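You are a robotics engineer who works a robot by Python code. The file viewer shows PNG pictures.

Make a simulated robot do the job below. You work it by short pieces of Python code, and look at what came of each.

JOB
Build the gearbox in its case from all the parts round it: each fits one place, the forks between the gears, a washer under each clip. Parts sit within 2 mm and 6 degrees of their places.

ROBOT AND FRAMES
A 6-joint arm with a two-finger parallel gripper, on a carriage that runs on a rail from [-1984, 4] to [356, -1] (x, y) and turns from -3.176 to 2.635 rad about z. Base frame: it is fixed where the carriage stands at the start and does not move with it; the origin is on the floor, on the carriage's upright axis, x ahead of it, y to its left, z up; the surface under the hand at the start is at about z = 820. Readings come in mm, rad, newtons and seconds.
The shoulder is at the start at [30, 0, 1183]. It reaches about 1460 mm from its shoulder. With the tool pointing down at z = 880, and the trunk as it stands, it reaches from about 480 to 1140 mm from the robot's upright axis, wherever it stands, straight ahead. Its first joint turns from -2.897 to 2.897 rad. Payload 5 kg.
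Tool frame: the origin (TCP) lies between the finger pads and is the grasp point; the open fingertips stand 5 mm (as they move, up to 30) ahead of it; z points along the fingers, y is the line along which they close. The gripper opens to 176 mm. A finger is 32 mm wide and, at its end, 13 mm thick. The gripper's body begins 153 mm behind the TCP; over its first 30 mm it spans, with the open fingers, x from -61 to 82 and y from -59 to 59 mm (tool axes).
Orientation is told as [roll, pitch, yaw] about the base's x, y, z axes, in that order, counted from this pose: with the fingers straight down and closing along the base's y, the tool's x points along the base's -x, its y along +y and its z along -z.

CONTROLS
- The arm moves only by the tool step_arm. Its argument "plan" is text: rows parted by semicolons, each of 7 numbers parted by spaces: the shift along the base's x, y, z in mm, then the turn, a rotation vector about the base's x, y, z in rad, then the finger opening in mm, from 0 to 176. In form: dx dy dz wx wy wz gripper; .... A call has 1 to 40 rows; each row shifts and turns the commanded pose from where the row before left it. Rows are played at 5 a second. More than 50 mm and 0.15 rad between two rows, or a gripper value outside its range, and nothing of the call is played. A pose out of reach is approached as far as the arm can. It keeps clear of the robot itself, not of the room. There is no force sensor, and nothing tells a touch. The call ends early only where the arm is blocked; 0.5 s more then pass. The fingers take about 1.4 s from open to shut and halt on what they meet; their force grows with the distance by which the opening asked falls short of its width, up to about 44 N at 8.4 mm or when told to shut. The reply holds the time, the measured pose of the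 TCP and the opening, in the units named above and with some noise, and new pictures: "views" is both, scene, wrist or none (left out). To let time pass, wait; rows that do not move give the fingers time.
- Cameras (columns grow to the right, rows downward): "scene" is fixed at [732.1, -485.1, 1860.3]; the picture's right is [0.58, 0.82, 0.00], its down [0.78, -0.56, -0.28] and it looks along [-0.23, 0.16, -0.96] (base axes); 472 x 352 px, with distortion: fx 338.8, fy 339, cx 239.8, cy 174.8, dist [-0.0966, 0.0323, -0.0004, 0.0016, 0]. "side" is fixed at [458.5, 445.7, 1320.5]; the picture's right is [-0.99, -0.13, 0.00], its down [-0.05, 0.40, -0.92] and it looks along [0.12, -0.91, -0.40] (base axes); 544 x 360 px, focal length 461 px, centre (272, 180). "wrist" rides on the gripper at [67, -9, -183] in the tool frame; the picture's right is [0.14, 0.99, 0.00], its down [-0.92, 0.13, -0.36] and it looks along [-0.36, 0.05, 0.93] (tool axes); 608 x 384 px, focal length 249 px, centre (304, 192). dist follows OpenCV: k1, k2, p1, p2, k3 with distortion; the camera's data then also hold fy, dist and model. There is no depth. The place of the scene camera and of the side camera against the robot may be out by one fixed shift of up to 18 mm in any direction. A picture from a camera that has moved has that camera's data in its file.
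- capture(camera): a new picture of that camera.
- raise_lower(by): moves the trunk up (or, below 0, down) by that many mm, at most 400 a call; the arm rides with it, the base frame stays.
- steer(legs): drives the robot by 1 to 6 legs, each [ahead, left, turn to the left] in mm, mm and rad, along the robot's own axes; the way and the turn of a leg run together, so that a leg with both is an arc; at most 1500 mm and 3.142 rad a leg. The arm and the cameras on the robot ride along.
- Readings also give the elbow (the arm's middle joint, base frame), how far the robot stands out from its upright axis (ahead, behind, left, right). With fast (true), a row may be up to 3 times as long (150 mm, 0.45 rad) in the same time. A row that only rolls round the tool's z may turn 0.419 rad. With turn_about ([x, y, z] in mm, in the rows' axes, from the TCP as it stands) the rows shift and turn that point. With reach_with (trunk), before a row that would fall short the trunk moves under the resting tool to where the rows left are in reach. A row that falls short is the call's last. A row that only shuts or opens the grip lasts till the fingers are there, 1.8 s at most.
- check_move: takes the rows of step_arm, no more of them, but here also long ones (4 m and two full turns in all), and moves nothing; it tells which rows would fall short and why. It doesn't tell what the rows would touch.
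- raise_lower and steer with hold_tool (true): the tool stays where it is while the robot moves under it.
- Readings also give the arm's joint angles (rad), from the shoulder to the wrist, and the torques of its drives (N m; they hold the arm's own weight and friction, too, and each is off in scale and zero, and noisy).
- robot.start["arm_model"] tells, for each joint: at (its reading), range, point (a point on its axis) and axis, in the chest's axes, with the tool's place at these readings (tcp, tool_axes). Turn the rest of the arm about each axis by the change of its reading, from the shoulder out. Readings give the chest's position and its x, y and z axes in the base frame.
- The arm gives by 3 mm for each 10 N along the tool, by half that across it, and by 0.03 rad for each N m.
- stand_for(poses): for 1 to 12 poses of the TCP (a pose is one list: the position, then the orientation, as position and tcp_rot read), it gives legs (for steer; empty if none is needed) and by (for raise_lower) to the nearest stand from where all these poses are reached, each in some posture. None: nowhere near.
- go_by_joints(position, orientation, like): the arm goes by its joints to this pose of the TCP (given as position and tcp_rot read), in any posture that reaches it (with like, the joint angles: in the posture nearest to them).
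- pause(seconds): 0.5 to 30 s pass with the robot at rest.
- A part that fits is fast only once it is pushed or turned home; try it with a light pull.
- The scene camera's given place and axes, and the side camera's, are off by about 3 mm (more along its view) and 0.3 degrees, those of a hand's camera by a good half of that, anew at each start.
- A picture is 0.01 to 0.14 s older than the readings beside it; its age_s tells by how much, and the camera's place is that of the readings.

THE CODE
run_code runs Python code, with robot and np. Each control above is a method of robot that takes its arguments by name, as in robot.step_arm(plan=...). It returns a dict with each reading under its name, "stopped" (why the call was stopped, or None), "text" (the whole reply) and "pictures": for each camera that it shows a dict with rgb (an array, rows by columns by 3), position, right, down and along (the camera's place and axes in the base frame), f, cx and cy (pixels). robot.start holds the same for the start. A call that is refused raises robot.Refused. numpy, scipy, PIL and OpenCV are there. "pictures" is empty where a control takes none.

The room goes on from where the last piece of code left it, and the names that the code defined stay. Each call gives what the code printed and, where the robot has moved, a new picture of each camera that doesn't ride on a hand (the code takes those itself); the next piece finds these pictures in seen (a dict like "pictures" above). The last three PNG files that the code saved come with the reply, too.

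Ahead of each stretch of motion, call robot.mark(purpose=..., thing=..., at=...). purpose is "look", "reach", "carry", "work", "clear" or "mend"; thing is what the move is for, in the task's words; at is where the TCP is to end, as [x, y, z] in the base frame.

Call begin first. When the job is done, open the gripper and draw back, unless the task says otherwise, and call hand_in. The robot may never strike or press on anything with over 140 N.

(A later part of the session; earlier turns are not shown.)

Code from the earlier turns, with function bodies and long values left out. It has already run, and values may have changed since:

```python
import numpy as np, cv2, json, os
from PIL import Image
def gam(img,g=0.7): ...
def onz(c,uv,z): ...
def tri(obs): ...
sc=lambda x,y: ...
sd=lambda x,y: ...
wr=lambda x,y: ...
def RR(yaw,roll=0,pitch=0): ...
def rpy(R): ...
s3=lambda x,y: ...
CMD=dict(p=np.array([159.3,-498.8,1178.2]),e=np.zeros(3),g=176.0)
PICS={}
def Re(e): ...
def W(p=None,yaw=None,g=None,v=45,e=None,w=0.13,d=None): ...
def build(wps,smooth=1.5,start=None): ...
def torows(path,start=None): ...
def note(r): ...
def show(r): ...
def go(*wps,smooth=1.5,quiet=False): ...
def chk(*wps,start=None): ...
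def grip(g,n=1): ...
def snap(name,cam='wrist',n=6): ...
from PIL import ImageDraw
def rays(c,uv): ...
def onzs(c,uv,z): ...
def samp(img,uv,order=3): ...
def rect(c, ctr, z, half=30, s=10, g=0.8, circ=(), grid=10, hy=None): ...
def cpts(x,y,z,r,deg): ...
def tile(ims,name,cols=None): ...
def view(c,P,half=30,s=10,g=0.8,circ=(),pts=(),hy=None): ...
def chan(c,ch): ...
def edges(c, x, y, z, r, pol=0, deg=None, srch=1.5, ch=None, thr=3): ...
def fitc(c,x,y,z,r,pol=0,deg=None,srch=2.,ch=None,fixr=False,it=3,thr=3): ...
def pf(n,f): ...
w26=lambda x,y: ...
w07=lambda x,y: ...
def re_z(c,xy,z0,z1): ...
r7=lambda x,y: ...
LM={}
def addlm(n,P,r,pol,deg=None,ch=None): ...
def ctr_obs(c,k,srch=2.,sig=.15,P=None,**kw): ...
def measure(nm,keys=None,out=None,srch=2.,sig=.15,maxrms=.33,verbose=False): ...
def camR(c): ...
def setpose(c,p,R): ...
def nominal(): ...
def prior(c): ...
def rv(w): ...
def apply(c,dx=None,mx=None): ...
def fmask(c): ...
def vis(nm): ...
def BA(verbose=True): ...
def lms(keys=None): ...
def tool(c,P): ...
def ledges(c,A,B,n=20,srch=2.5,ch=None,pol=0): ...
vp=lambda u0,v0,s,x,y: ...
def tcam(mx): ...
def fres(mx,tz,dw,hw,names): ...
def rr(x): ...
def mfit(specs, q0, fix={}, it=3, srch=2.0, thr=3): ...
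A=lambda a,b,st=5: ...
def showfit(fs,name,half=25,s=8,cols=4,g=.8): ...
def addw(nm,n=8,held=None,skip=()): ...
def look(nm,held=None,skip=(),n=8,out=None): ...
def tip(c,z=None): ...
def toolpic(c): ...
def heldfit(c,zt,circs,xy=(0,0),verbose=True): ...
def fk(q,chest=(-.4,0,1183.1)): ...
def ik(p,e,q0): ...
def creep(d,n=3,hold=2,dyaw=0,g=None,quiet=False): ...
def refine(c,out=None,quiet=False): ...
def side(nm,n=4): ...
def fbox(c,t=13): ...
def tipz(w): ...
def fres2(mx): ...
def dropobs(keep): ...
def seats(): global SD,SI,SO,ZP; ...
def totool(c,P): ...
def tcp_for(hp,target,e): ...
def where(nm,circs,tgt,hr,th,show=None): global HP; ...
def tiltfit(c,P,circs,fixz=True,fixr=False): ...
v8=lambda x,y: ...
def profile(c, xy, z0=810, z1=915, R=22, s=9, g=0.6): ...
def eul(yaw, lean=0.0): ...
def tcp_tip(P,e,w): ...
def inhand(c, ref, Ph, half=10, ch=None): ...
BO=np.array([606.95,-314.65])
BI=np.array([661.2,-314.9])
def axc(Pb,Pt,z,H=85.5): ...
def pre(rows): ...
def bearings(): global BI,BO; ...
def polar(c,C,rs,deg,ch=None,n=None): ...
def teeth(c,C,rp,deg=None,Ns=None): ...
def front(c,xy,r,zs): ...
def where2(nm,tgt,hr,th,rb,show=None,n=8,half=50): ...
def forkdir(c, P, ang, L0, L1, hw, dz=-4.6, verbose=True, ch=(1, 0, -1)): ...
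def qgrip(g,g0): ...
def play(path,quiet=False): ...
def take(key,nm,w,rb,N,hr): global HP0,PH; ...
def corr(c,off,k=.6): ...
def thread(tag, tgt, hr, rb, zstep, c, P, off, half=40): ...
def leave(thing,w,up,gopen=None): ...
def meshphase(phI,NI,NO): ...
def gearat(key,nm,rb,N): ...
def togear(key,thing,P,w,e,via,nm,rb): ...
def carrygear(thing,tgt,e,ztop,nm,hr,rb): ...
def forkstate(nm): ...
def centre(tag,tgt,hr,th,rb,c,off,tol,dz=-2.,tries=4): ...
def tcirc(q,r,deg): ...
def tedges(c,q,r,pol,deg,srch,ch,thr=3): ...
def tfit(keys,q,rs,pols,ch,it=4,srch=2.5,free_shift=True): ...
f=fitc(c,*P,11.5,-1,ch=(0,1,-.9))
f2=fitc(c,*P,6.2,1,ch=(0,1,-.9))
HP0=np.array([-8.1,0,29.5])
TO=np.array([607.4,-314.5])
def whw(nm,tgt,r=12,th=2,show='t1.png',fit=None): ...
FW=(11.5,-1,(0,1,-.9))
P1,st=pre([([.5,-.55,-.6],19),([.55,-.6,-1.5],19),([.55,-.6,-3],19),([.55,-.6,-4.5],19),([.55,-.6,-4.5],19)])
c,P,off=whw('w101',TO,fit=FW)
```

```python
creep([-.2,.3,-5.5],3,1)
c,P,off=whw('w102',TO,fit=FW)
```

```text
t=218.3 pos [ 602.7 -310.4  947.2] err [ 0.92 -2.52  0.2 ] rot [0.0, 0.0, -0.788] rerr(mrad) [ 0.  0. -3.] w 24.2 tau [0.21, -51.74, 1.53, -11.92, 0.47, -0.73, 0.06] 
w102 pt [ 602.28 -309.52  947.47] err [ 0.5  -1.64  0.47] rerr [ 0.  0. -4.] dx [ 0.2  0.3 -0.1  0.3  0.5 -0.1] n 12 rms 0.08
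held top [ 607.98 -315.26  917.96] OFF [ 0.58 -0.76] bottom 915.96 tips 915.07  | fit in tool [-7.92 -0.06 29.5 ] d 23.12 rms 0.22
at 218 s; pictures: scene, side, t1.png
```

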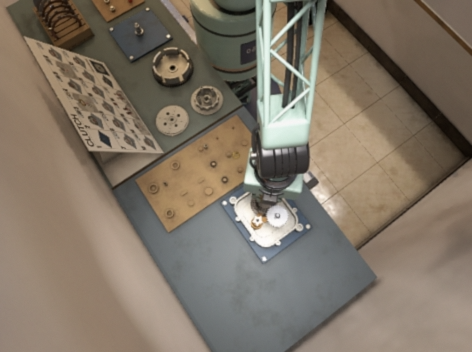

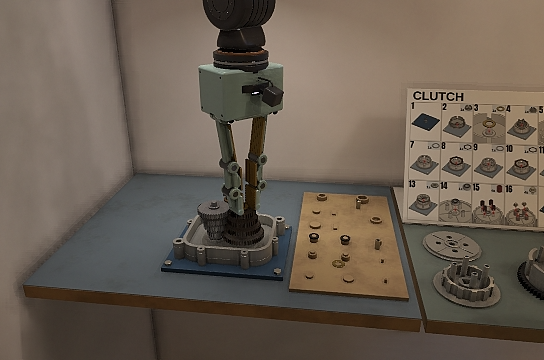

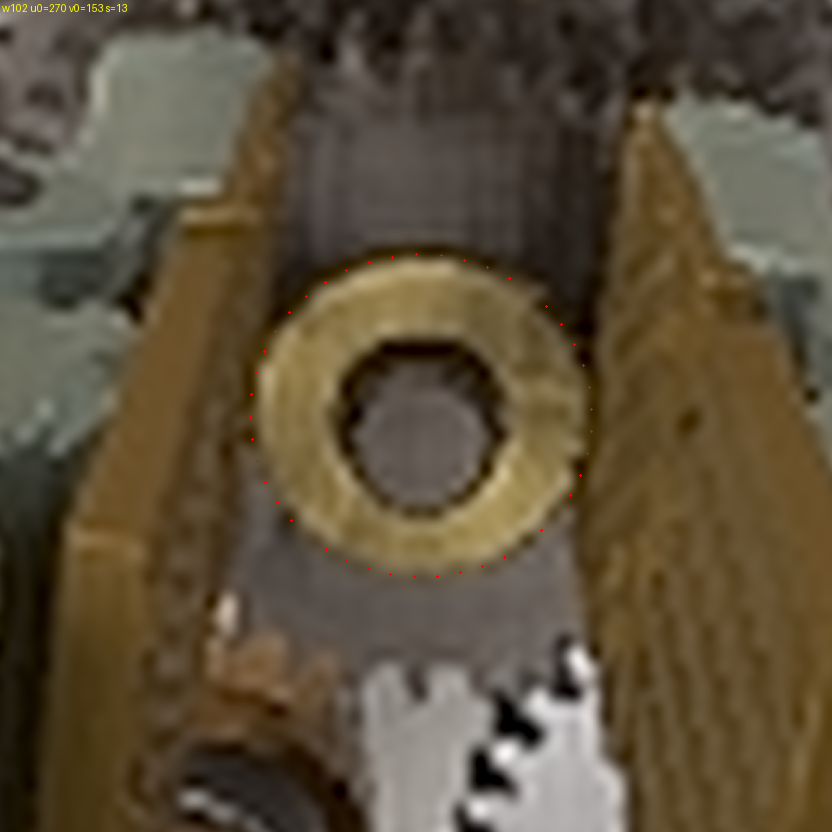

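```python
leave('washer',24.2,20,36)
c=look('w103')
e=eul(np.radians(49),0)
P=tcp_tip([424.1,-287.75,843],e,36)
wps=[W(p=[520,-300,CMD['p'][2]+2],yaw=np.radians(-5),v=40),W(p=[P[0]+10,P[1],925],yaw=np.radians(38),v=40),W(p=P+[0,0,12],e=e,v=25),W(p=P,v=12)]
print(chk(*wps))
robot.mark(purpose='reach',thing='washer',at=list(np.round(tcp_tip([424.1,-287.75,823.5],e,24),1)))
go(*wps)
c2=look('w104')
f=fitc(c2,424.1,-287.75,825.4,11.6,-1,ch=(0,1,-.9)); pf('w2',f); print(totool(c2,f['c'][:3]))
tile([view(c,[*BO[:2],917],45,9),view(c2,[424.1,-287.75,825.4],45,9,circ=[f['c']],pts=[fbox(c2)])],'t1.png')
```

```text
w103 pt [ 602.86 -308.87  967.53] err [ 1.08 -0.99 -0.27] rerr [-2. -1. -3.] dx [ 0.3 -0.3 -0.  -0.3 -0.3  0.1] n 10 rms 0.09
every row is in reach
t=223.3 pos [ 424.5 -287.9  876.4] err [ 0.4  -0.15  0.31] rot [0.001, -0.004, 0.856] rerr(mrad) [ 4. -2.  1.] w 35.9 tau [-0.06, -46.21, 2.78, -4.12, 0.3, -0.19, 0.01] 
w104 pt [ 424.29 -288.67  876.68] err [ 0.19 -0.92  0.59] rerr [ 5. -1. -1.] dx [ 0.3 -0.3 -0.2  0.8  0.2 -2.4] n 5 rms 0.06
w2 [ 424.   -287.77  825.4    11.38] d=22.76 rms 0.32 71
[-0.25  0.65 51.28]
at 223 s; pictures: scene, side, t1.png
```

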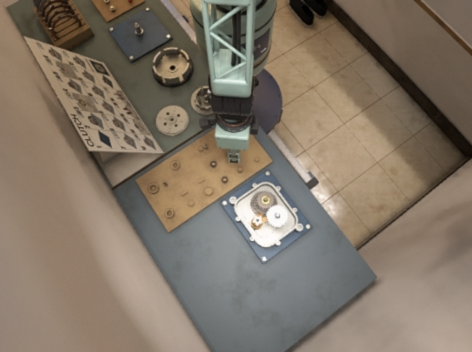

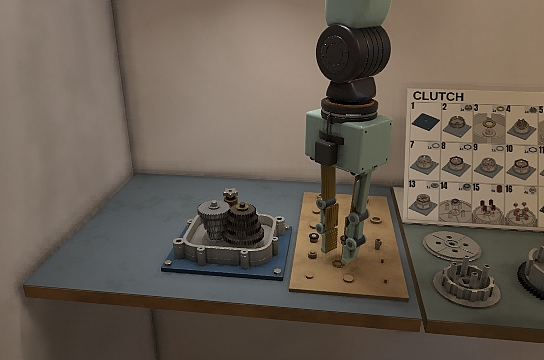

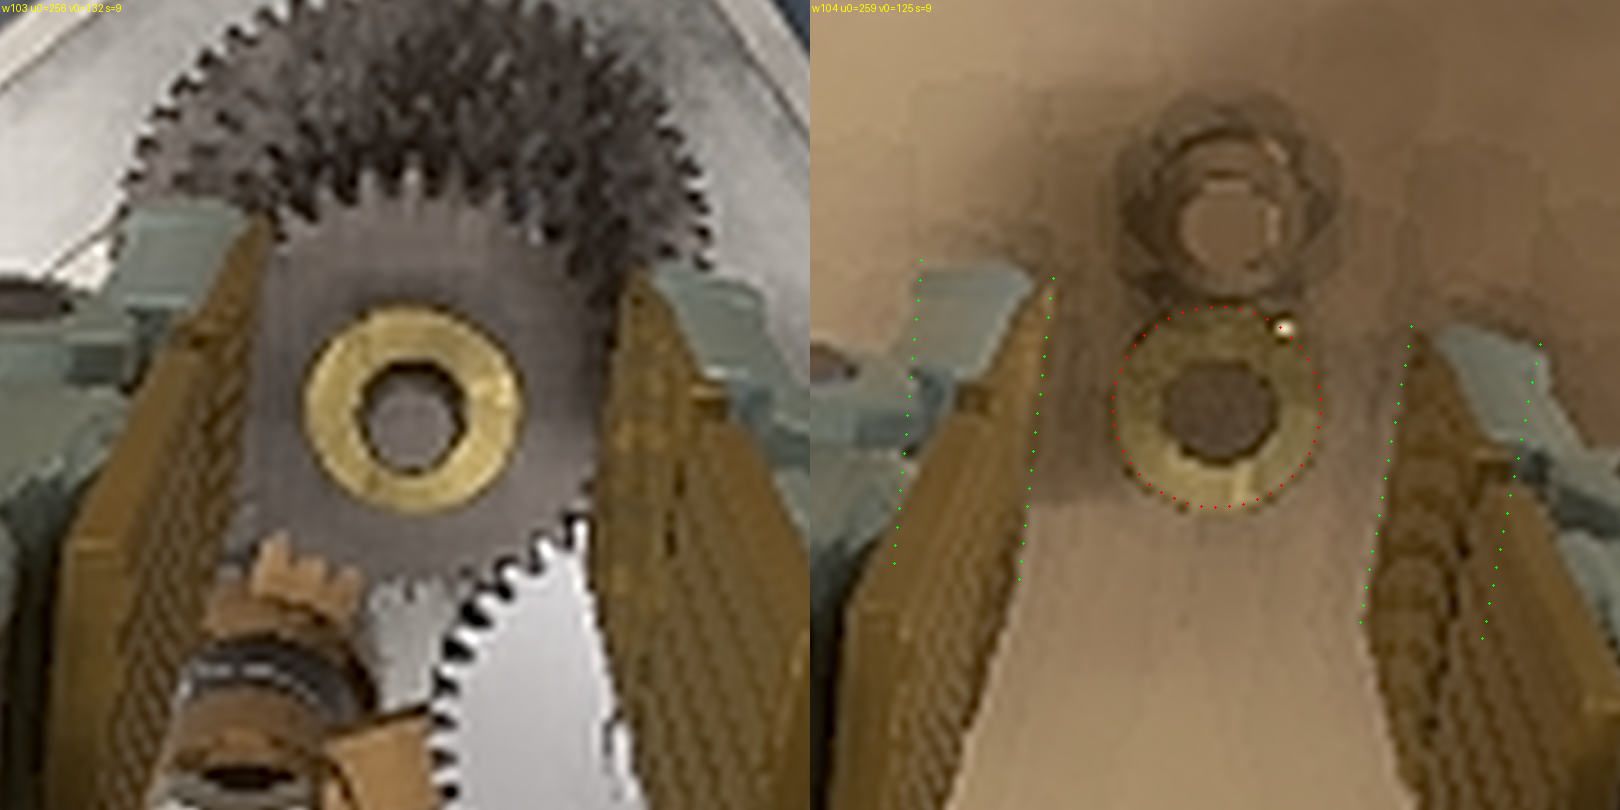

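```python
LM['w2']['alive']=False
Q2=np.array([424.05,-287.77,825.4])
tgt=np.array([424.2,-287.3,855.0])
creep(tgt-CMD['p'],4,1)
c=look('w105'); print('washer in tool',totool(c,Q2),'tip',tip(c))
view(c,Q2,35,12,circ=[(*Q2,12)],pts=[fbox(c)]).save('t1.png')
```

```text
t=224.4 pos [ 425.3 -286.5  856.1] err [1.1 0.8 1.1] rot [0.0, -0.001, 0.851] rerr(mrad) [ 1. -1. -4.] w 35.9 tau [-0.97, -45.67, 0.36, -3.08, 0.34, -0.39, -0.12] 
w105 pt [ 424.3  -287.15  857.15] err [0.1  0.15 2.15] rerr [ 0. -1. -2.] dx [ 0.1  0.8  0.6  0.4 -0.2  0.7] n 4 rms 0.13
washer in tool [ 0.67 -0.21 31.75] tip [ 424.34 -287.13  824.07]
at 224 s; pictures: scene, side, t1.png
```

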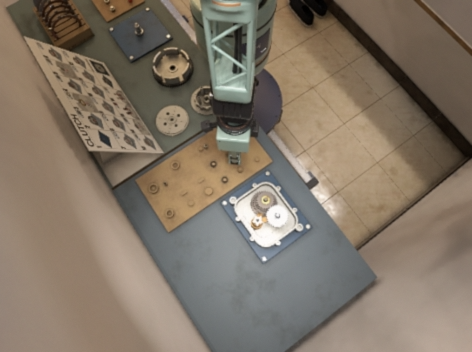

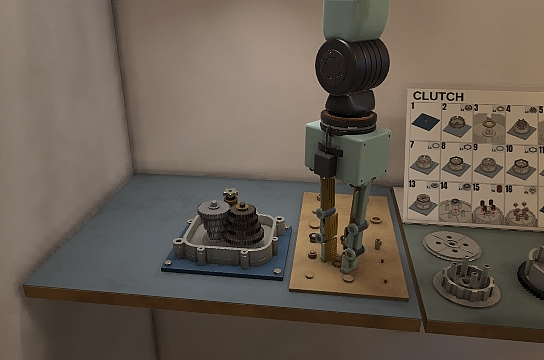

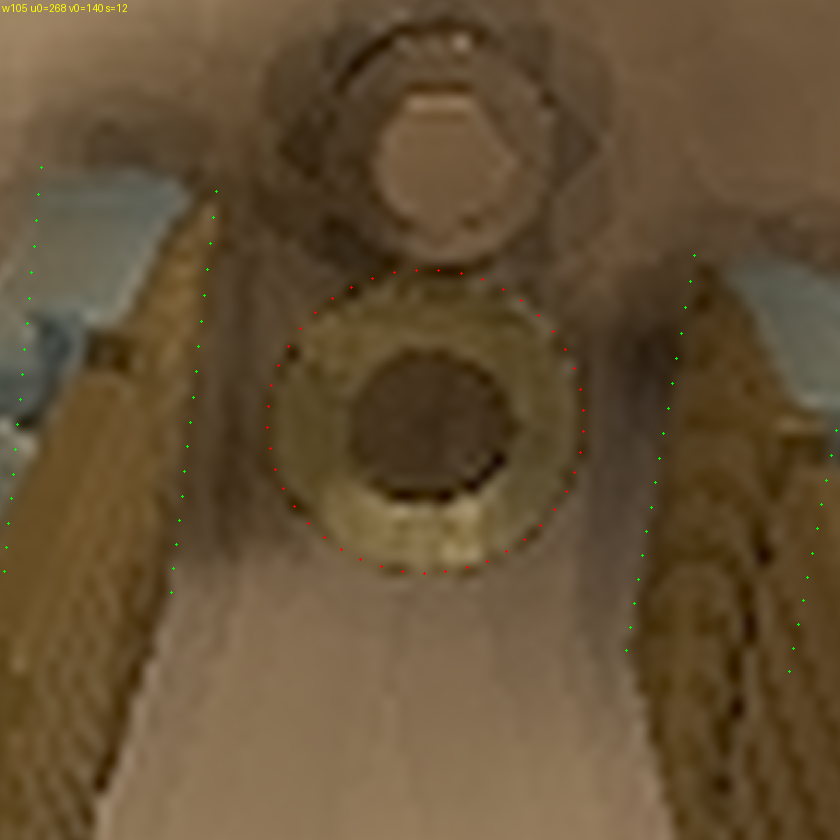

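```python
dl=np.array([0,0,-1.0])
P1,st=pre([(dl*.6,30),(dl,25),(dl,19),(dl,19),(dl,19)])
play(P1)
c=look('w106'); print('washer in tool',totool(c,Q2),'tip',tip(c))
f=fitc(c,*Q2,11.6,-1,ch=(0,1,-.9)); pf('w2',f); print(totool(c,f['c'][:3]))
view(c,Q2,35,12,circ=[(*Q2,12)],pts=[fbox(c)]).save('t1.png')
```

```text
t=230.8 pos [ 425.6 -288.7  858.1] err [ 1.4 -1.4  4.1] rot [0.002, -0.001, 0.851] rerr(mrad) [ 2.  1. -4.] w 18.5 tau [-0.41, -40.64, 1.12, -3.32, 0.47, -0.25, 0.03] 
w106 pt [ 424.48 -288.43  858.2 ] err [ 0.28 -1.13  4.2 ] rerr [ 3.  1. -3.] dx [-0.5  0.6  0.2  0.7  0.3  0.5] n 4 rms 0.13
washer in tool [-0.16  0.67 32.8 ] tip [ 424.45 -288.34  826.28]
w2 [ 424.37 -288.73  825.4    11.78] d=23.57 rms 0.36 23
[ 0.35 -0.2  32.8 ]
at 231 s; pictures: scene, side, t1.png
```

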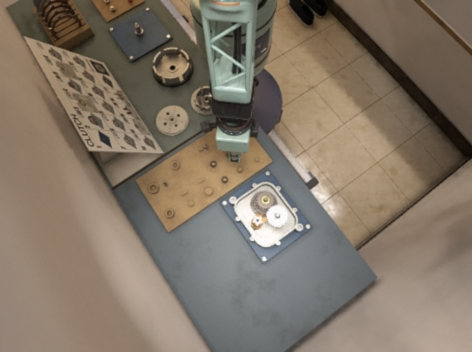

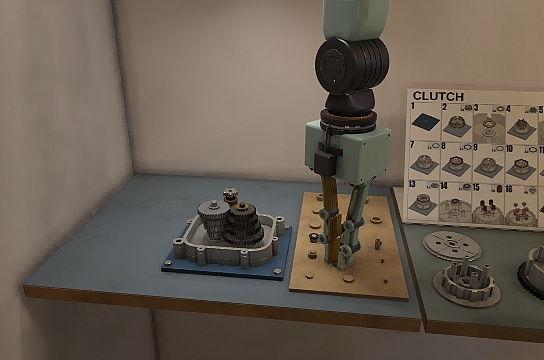

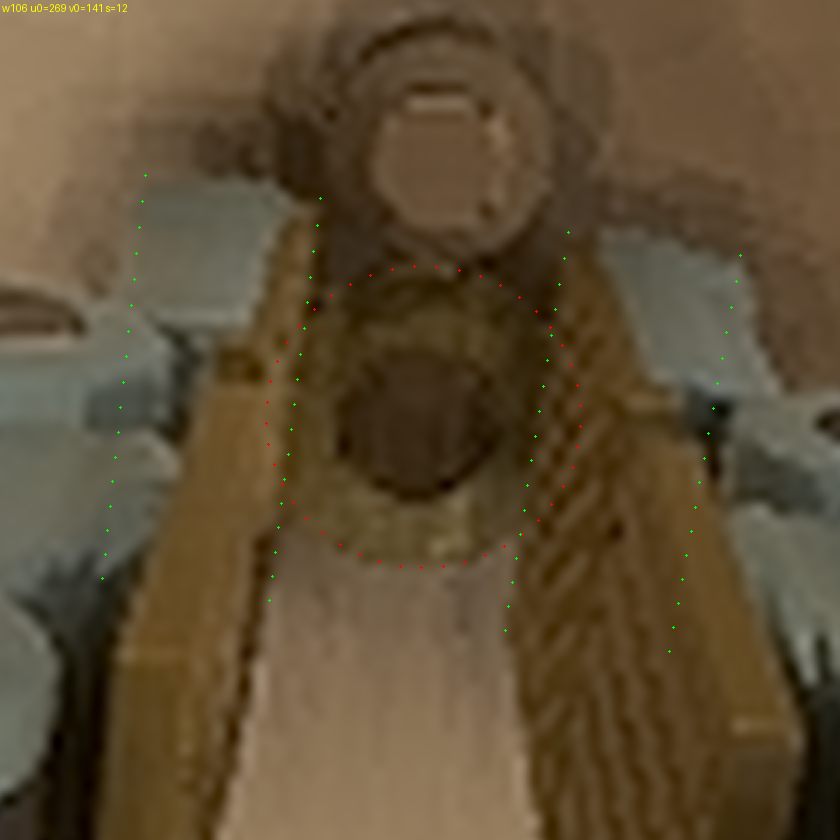

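```python
robot.mark(purpose='mend',thing='washer',at=[424.4,-288.3,856.5])
P1,st=pre([([0,-.2,3],19),([0,-.4,5],19),([0,-.4,5],31),([0,-.4,2],31),([0,-.4,-.6],31),([0,-.4,-.6],31)])
play(P1)
c=look('w107'); print('tip',tip(c))
f=fitc(c,424.3,-288.5,825.4,11.6,-1,ch=(0,1,-.9)); pf('w2',f); print(totool(c,f['c'][:3]))
view(c,Q2,35,12,circ=[f['c']],pts=[fbox(c)]).save('t1.png')
```

```text
t=232.3 pos [ 423.3 -287.2  856.8] err [-0.9  0.5  3.4] rot [0.0, -0.001, 0.851] rerr(mrad) [ 1. -1. -4.] w 30.3 tau [0.47, -42.25, 0.76, -3.25, 0.35, -0.41, -0.02] 
w107 pt [ 423.51 -287.83  857.16] err [-0.69 -0.13  3.76] rerr [ 1. -1. -3.] dx [-0.1  0.3  0.   0.9  0.6  0.8] n 4 rms 0.13
tip [ 423.55 -287.78  824.36]
w2 [ 424.29 -288.19  825.4    11.44] d=22.89 rms 0.42 66
[-0.19 -0.83 31.76]
at 232 s; pictures: scene, side, t1.png
```

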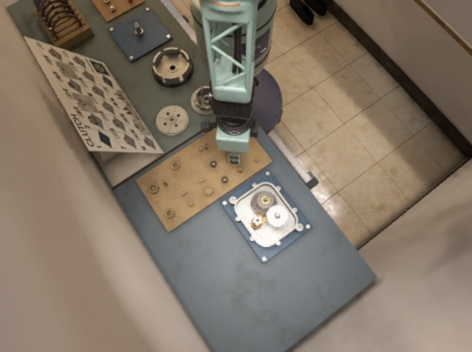

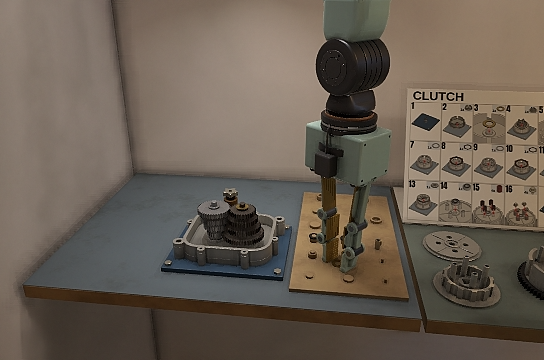

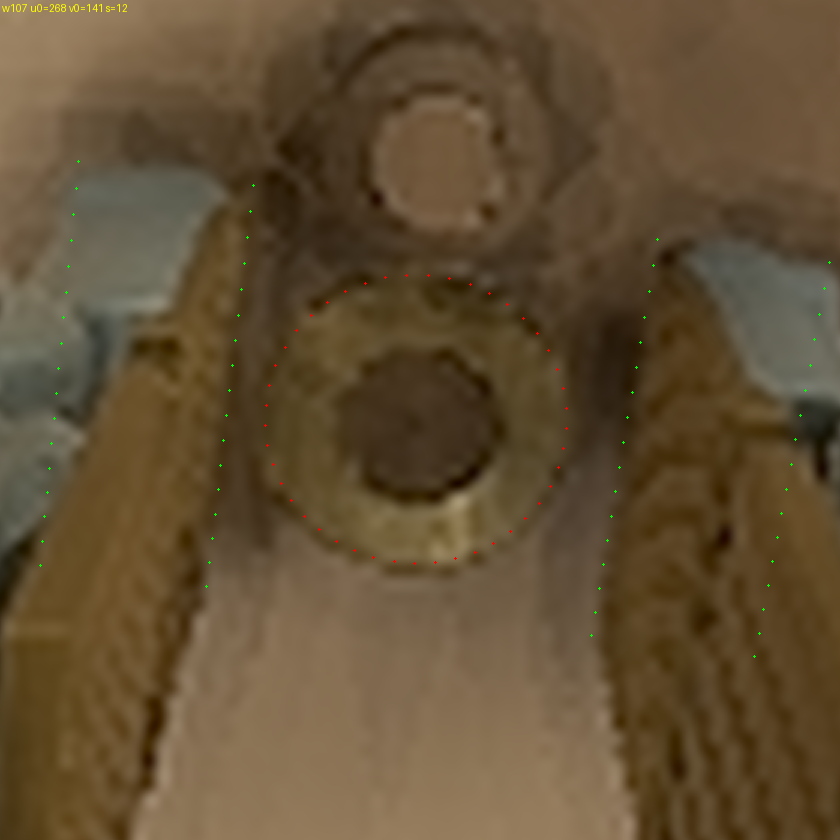

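```python
dl=np.array([.2,-.2,-.3])
P1,st=pre([(dl*.5,26),(dl,26),(dl,22),(dl+[0,0,-.01],22),(dl+[0,0,-.02],22)])
play(P1)
c=look('w108'); print('tip',tip(c))
f=fitc(c,424.3,-288.2,825.4,11.6,-1,ch=(0,1,-.9)); pf('w2',f); print(totool(c,f['c'][:3]))
view(c,Q2,35,12,circ=[f['c']],pts=[fbox(c)]).save('t1.png')
```

```text
t=238.5 pos [ 424.9 -289.2  858.3] err [ 0.5  -1.3   5.22] rot [0.002, -0.001, 0.851] rerr(mrad) [ 2.  1. -4.] w 21.3 tau [-1.36, -41.76, 0.53, -3.33, 0.31, -0.65, -0.01] 
w108 pt [ 424.02 -288.24  857.99] err [-0.38 -0.34  4.91] rerr [ 3.  1. -3.] dx [-0.3  0.7  0.   1.2  0.4  0.3] n 4 rms 0.15
tip [ 423.99 -288.14  825.82]
w2 [ 423.8  -287.87  825.4    11.64] d=23.27 rms 0.27 31
[-0.07  0.32 32.59]
at 239 s; pictures: scene, side, t1.png
```

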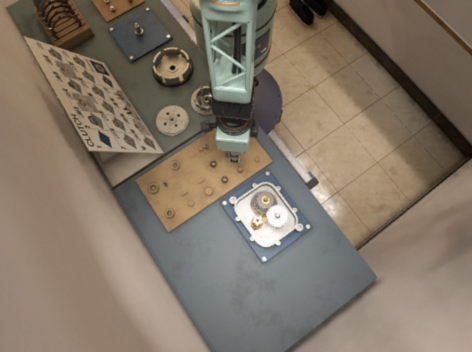

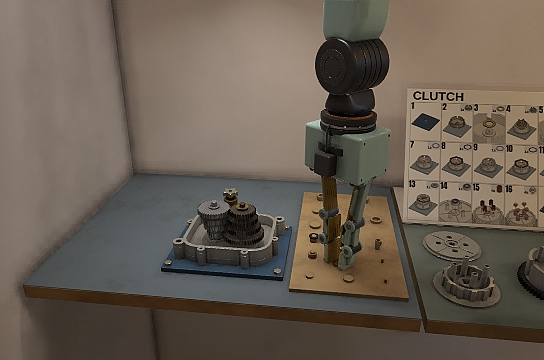

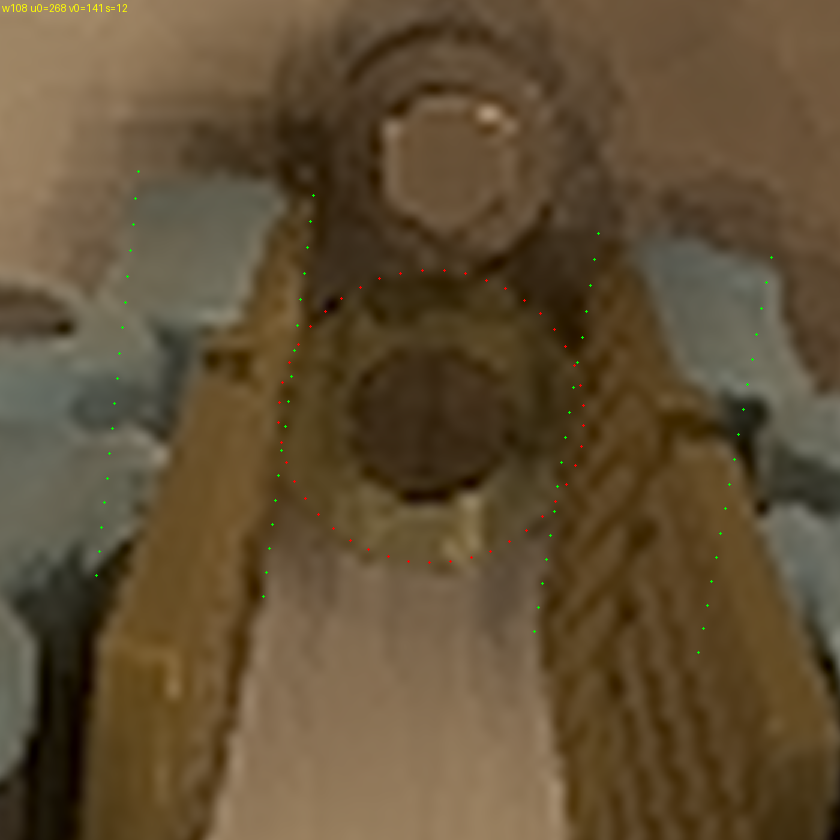

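```python
P1,st=pre([([0,0,3.5],22),([0,0,6.3],22),([0,0,6.3],27),([0,0,3.5],27),([0,0,0],27),([0,0,-3.7],27),([0,0,-3.7],27)])
play(P1)
c=look('w109'); d=side('d109'); print('tip',tip(c))
f=fitc(c,423.9,-287.9,825.4,11.6,-1,ch=(0,1,-.9)); pf('w2',f); print(totool(c,f['c'][:3]))
view(c,Q2,35,12,circ=[f['c']],pts=[fbox(c)]).save('t1.png')
```

```text
t=240.3 pos [ 426.3 -287.9  856.5] err [1.9  0.   7.12] rot [0.002, -0.001, 0.851] rerr(mrad) [ 2.  1. -4.] w 27.2 tau [-0.1, -36.78, 0.76, -2.64, 0.19, -0.88, 0.04] 
w109 pt [ 424.38 -288.46  856.95] err [-0.02 -0.56  7.57] rerr [ 4.  1. -3.] dx [-1.   0.1 -0.1  1.2  0.4 -0.1] n 4 rms 0.11
tip [ 424.36 -288.35  824.34]
w2 [ 424.23 -287.76  825.4    11.51] d=23.03 rms 0.34 64
[-0.36  0.48 31.55]
at 240 s; pictures: scene, side, t1.png
```

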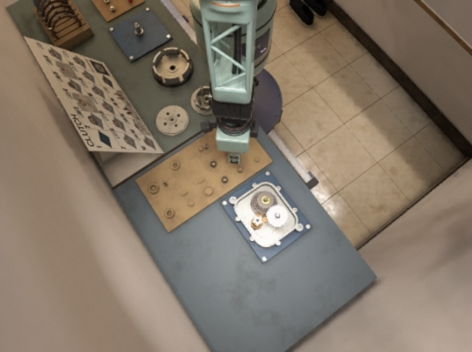

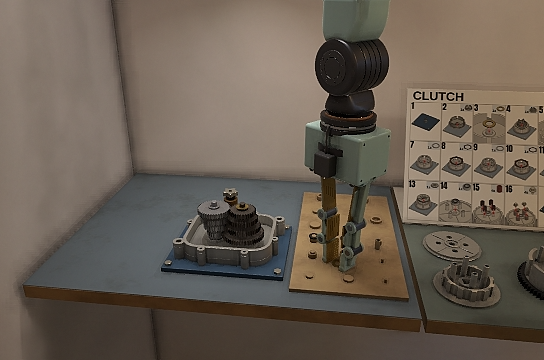

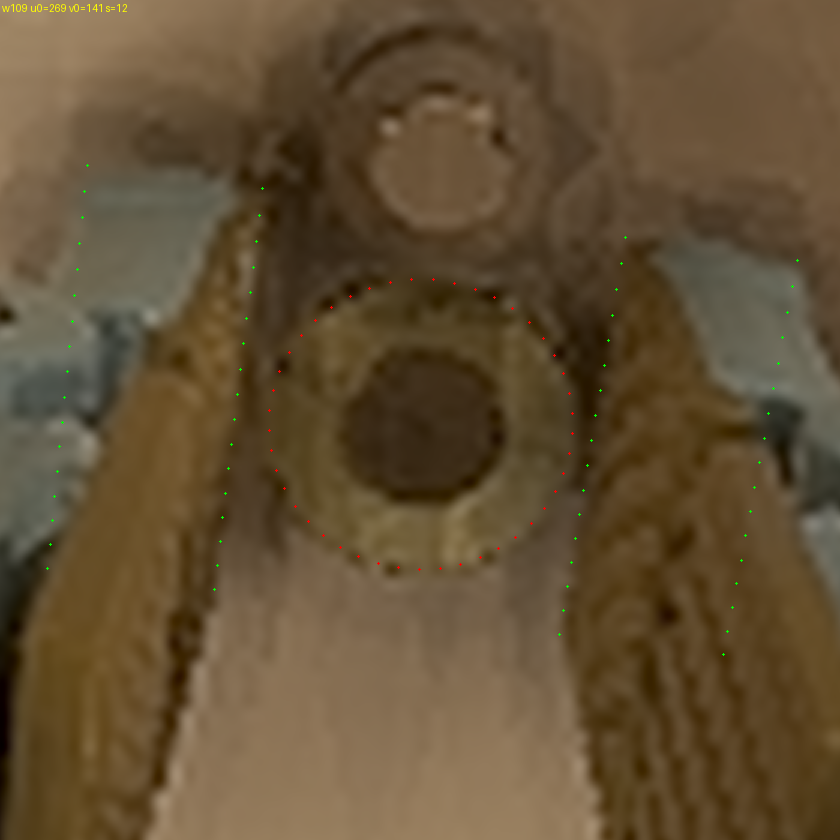

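```python
P1,st=pre([([0,0,0],22.8)])
play(P1)
c=look('w110'); print('tip',tip(c))
f=fitc(c,424.2,-287.8,825.4,11.6,-1,ch=(0,1,-.9)); pf('w2',f); print(totool(c,f['c'][:3]))
view(c,Q2,35,12,circ=[f['c']],pts=[fbox(c)]).save('t1.png')
```

```text
t=241.1 pos [ 426.5 -288.   856.3] err [ 2.1  -0.1   6.92] rot [0.002, 0.0, 0.853] rerr(mrad) [ 1.  2. -2.] w 22.7 tau [-0.23, -37.3, 1.19, -3.79, 0.36, -0.98, -0.08] 
w110 pt [ 424.6  -288.66  856.72] err [ 0.2  -0.76  7.34] rerr [ 4.  2. -3.] dx [-1.  -0.  -0.1  1.3  0.6 -0.6] n 4 rms 0.12
tip [ 424.55 -288.54  824.44]
w2 [ 424.51 -288.56  825.4    11.59] d=23.17 rms 0.38 36
[ 0.03  0.02 31.32]
at 241 s; pictures: scene, side, t1.png
```

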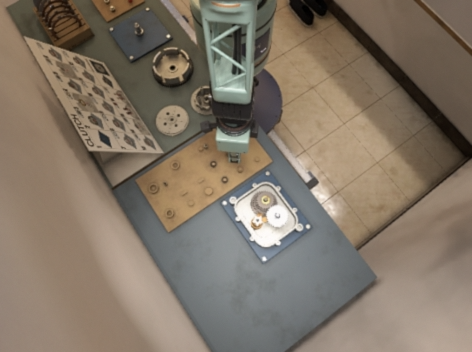

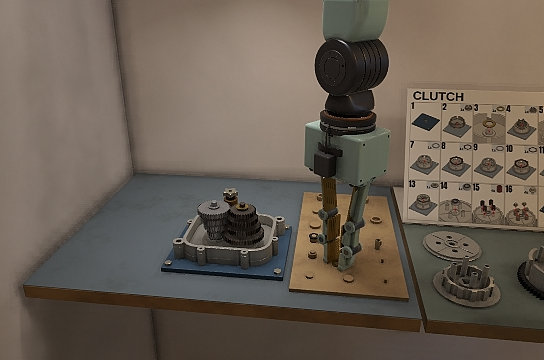

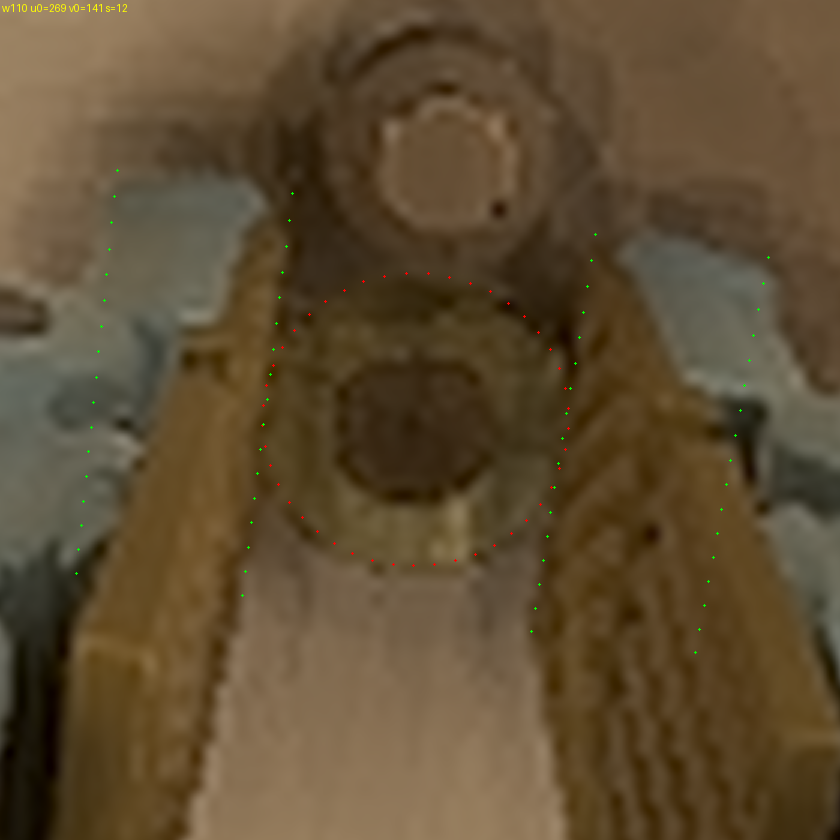

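```python
P1,st=pre([([0,0,3],22.8),([0,0,6],22.8),([0,0,8],22.8),([0,0,10],22.8),([0,0,12.5],22.8)])
play(P1)
c=look('w111'); d=side('d111'); print('tip',tip(c))
for z in (825.4,tip(c)[2]+1.1):
    f=fitc(c,424.4,-288.3,z,11.6,-1,ch=(0,1,-.9)); pf('w2',f); print(totool(c,f['c'][:3]))
tile([view(c,Q2,35,12,circ=[f['c']],pts=[fbox(c)]),view(d,Q2,35,12)],'t1.png')
```

```text
t=242.4 pos [ 423.3 -289.6  863.4] err [-1.1  -1.7   1.52] rot [0.001, -0.002, 0.853] rerr(mrad) [ 2. -1. -2.] w 22.6 tau [0.73, -44.84, 2.24, -3.65, 0.42, -0.41, 0.06] 
w111 pt [ 423.48 -289.15  862.67] err [-0.92 -1.25  0.79] rerr [ 3.  1. -3.] dx [-0.3  0.8 -0.5  1.8  1.  -0.5] n 4 rms 0.11
tip [ 423.45 -289.04  830.4 ]
w2 [ 423.82 -288.89  825.4    11.42] d=22.84 rms 0.43 46
[-0.35 -0.2  37.27]
w2 [ 422.7  -290.12  831.5    10.96] d=21.91 rms 0.38 41
[ 1.3  -0.15 31.17]
at 242 s; pictures: scene, side, t1.png
```

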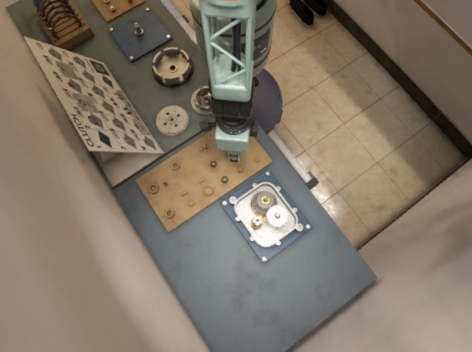

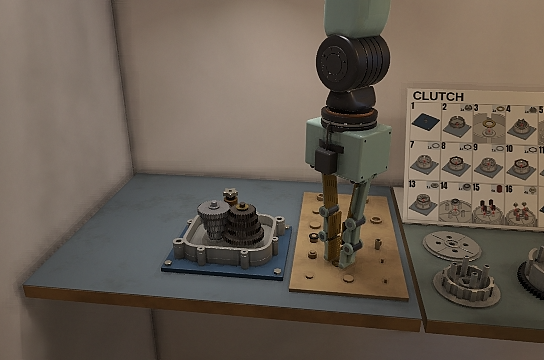

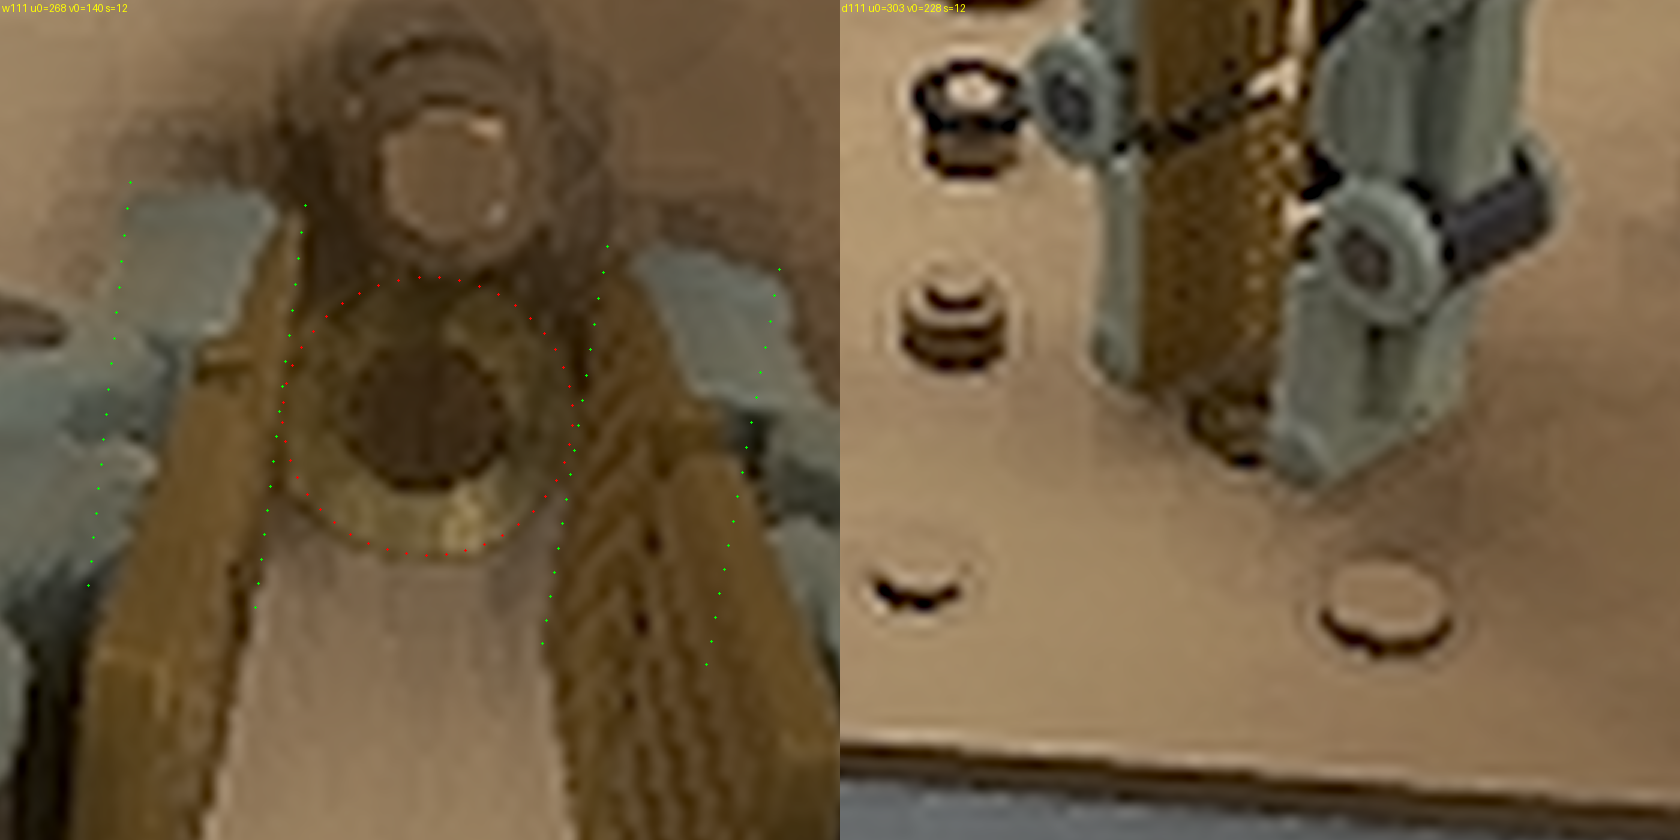

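```python
def crop(k,box,s,g=.6):
    c=PICS[k]; x0,y0,x1,y1=box
    im=Image.fromarray(gam(cv2.resize(c['rgbf'][y0:y1,x0:x1].astype(np.float32),None,fx=s,fy=s,interpolation=cv2.INTER_LANCZOS4),g)); ImageDraw.Draw(im).text((2,2),k+' w=%.1f'%c.get('w',0),fill=(255,255,0)); return im
tile([crop(k,(270,148,340,205),8) for k in ['w110','w111','w100','w108','w106','w109']],'t1.png',3)
d=side('d111b',24)
tile([crop('d111b',(322,245,360,275),24,.7),crop('d109',(322,245,360,275),24,.7)],'t2.png')
for k in PICS:
    if PICS[k].get('cam')=='side' and 'cmd' in PICS[k]: print(k,np.round(PICS[k]['cmd'],2))
```

```text
d1 [ 430. -420.  960.    0.    0.    0.  140.]
d2 [ 600. -335.  925.    0.    0.    0.  120.]
d3 [ 622. -200.  905.    0.    0.    0.   62.]
d11 [ 608.16 -313.68  864.4     0.      0.      0.     30.  ]
d12 [ 607.9 -314.5  890.2    0.     0.     0.    52. ]
d22 [ 401.81 -621.1   892.87    0.     -0.14   -1.57   44.  ]
d23 [ 401.81 -621.1   892.87    0.     -0.14   -1.57    5.  ]
d24 [ 607.38 -309.6   930.46    0.     -0.14   -1.57    5.  ]
d26 [ 607.38 -309.6   908.46    0.     -0.14   -1.57    5.  ]
d27 [ 510.3  -627.38  893.07    0.     -0.14   -1.57   44.  ]
d30 [ 661.7  -311.31  930.82    0.     -0.14   -1.57    5.  ]
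d33 [ 662.3  -311.61  908.82    0.     -0.14   -1.57    5.  ]
d34 [ 765.6  -571.54  906.25    0.     -0.14   -1.57   44.  ]
d36 [ 641.51 -362.68  939.58    0.     -0.14   -1.57    7.  ]
d38 [ 641.51 -362.68  922.58    0.     -0.14   -1.57    7.  ]
d39 [ 816.   -371.25  905.      0.      0.     -0.47  104.  ]
d46 [ 472.69 -424.29  885.      0.      0.      0.     46.  ]
d53 [ 641.72 -366.12  896.33    0.      0.     -0.98   21.  ]
d54 [ 905.98 -231.08  885.32   -0.     -0.05    0.52   56.  ]
d63 [ 601.48 -493.94  856.1     0.      0.      0.52   65.5 ]
d67 [ 699.04 -499.76  856.09    0.      0.     -0.4    68.  ]
d71 [ 473.03 -488.73  863.63    0.      0.      0.     40.  ]
d77 [ 641.22 -365.64  930.89    0.      0.     -1.92   15.  ]
d78 [ 824.22 -464.26  856.02    0.      0.     -2.23   72.5 ]
d83 [ 916.95 -317.    855.97    0.     -0.08   -0.24   60.5 ]
d87 [ 594.49 -587.45  851.9     0.      0.     -0.4    42.  ]
d93 [ 639.57 -365.52  947.24    0.      0.     -0.4    15.  ]
d95 [ 477.9  -245.5   885.09    0.      0.     -0.75   36.  ]
d99 [ 601.33 -308.78  963.      0.      0.     -0.79   19.  ]
d109 [ 424.4  -287.9   849.38    0.      0.      0.86   27.  ]
d111 [ 424.4  -287.9   861.88    0.      0.      0.86   22.8 ]
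d111b [ 424.4  -287.9   861.88    0.      0.      0.86   22.8 ]
at 242 s; pictures: t1.png, t2.png
```

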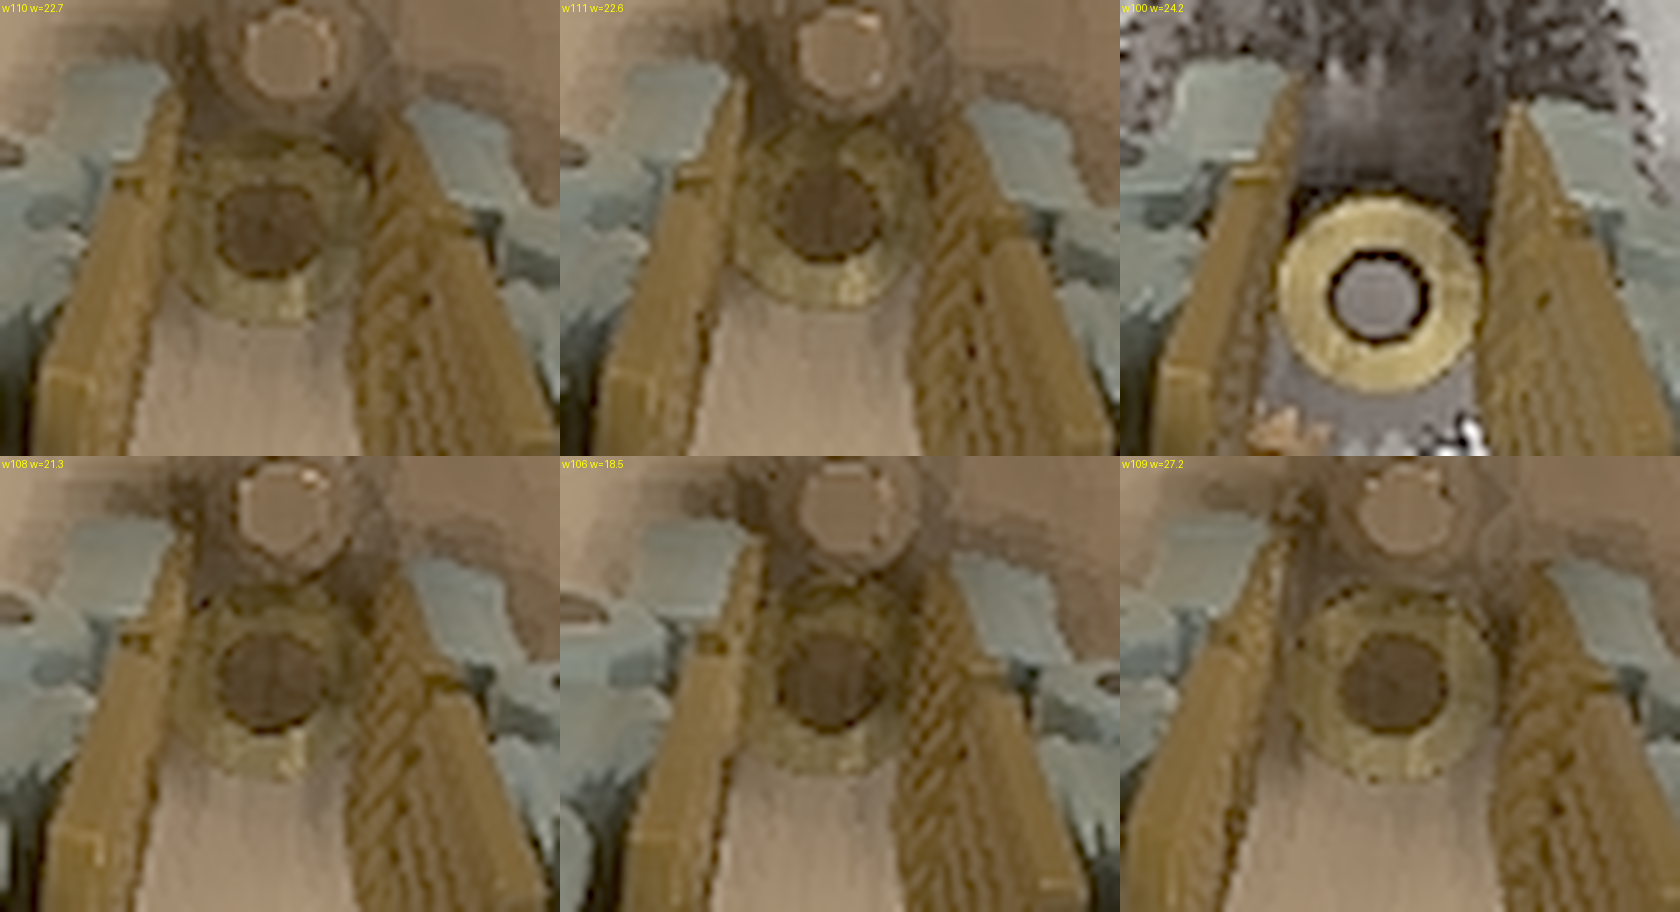

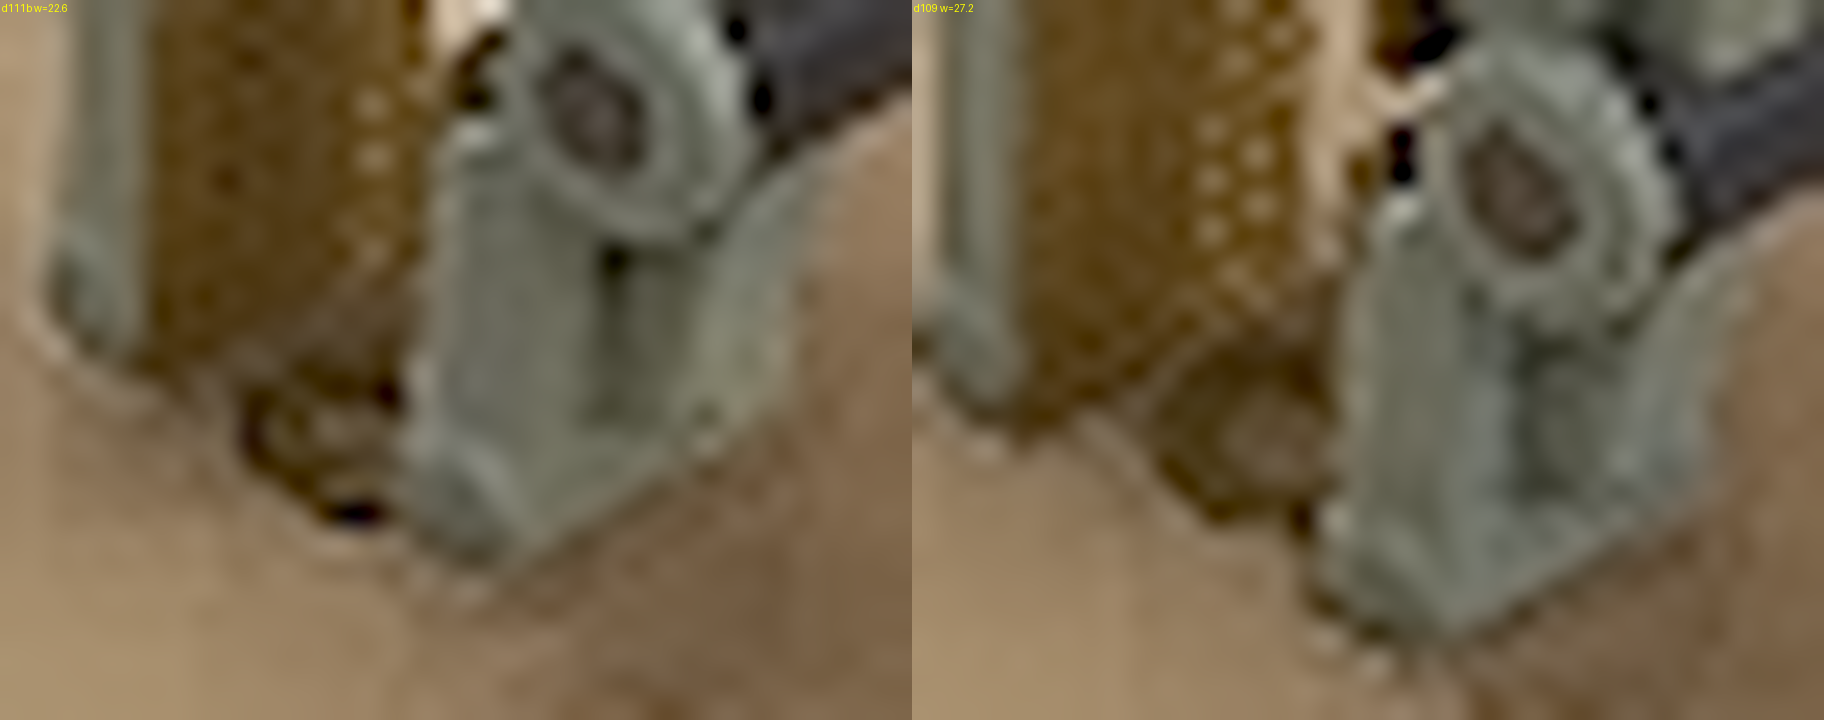

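```python
P1,st=pre([([0,0,-.5],26.4),([0,0,-3],26.4),([0,0,-7],26.4),([0,0,-12.5],26.4),([0,0,-12.6],26.4),([0,0,-12.6],23.0)])
play(P1)
c=look('w112'); print('tip',tip(c))
if tip(c)[2]<825.0:
    grip(19.6)
    c=look('w113'); print('tip',tip(c))
f=fitc(c,424.0,-288.6,825.4,11.6,-1,ch=(0,1,-.9)); pf('w2',f); print(totool(c,f['c'][:3]))
view(c,Q2,35,12,circ=[f['c']],pts=[fbox(c)]).save('t1.png')
```

```text
t=244.2 pos [ 422.5 -288.4  856.4] err [-1.9  -0.5   7.12] rot [-0.002, 0.001, 0.854] rerr(mrad) [-2. -1. -1.] w 22.8 tau [0.68, -38.56, 1.55, -3.86, 0.36, -1.23, 0.17] 
w112 pt [ 423.33 -288.17  856.79] err [-1.07 -0.27  7.51] rerr [-0. -1. -3.] dx [ 0.9 -0.4  0.6  0.3 -0.5 -0.7] n 4 rms 0.11
tip [ 423.38 -288.18  824.5 ]
t=249.4 pos [ 423.9 -288.7  857.2] err [-0.5  -0.8   7.92] rot [-0.004, 0.001, 0.854] rerr(mrad) [-3. -2. -1.] w 19.0 tau [0.15, -34.86, 1.17, -2.59, 0.36, -0.59, -0.13] 
w113 pt [ 423.54 -288.2   857.92] err [-0.86 -0.3   8.64] rerr [-2. -3. -3.] dx [ 0.3  1.1  0.4  1.4 -0.2 -1. ] n 4 rms 0.16
tip [ 423.62 -288.26  825.95]
w2 [ 422.98 -289.05  825.4    11.78] d=23.56 rms 0.13 11
[ 1.02 -0.04 32.52]
at 249 s; pictures: scene, side, t1.png
```

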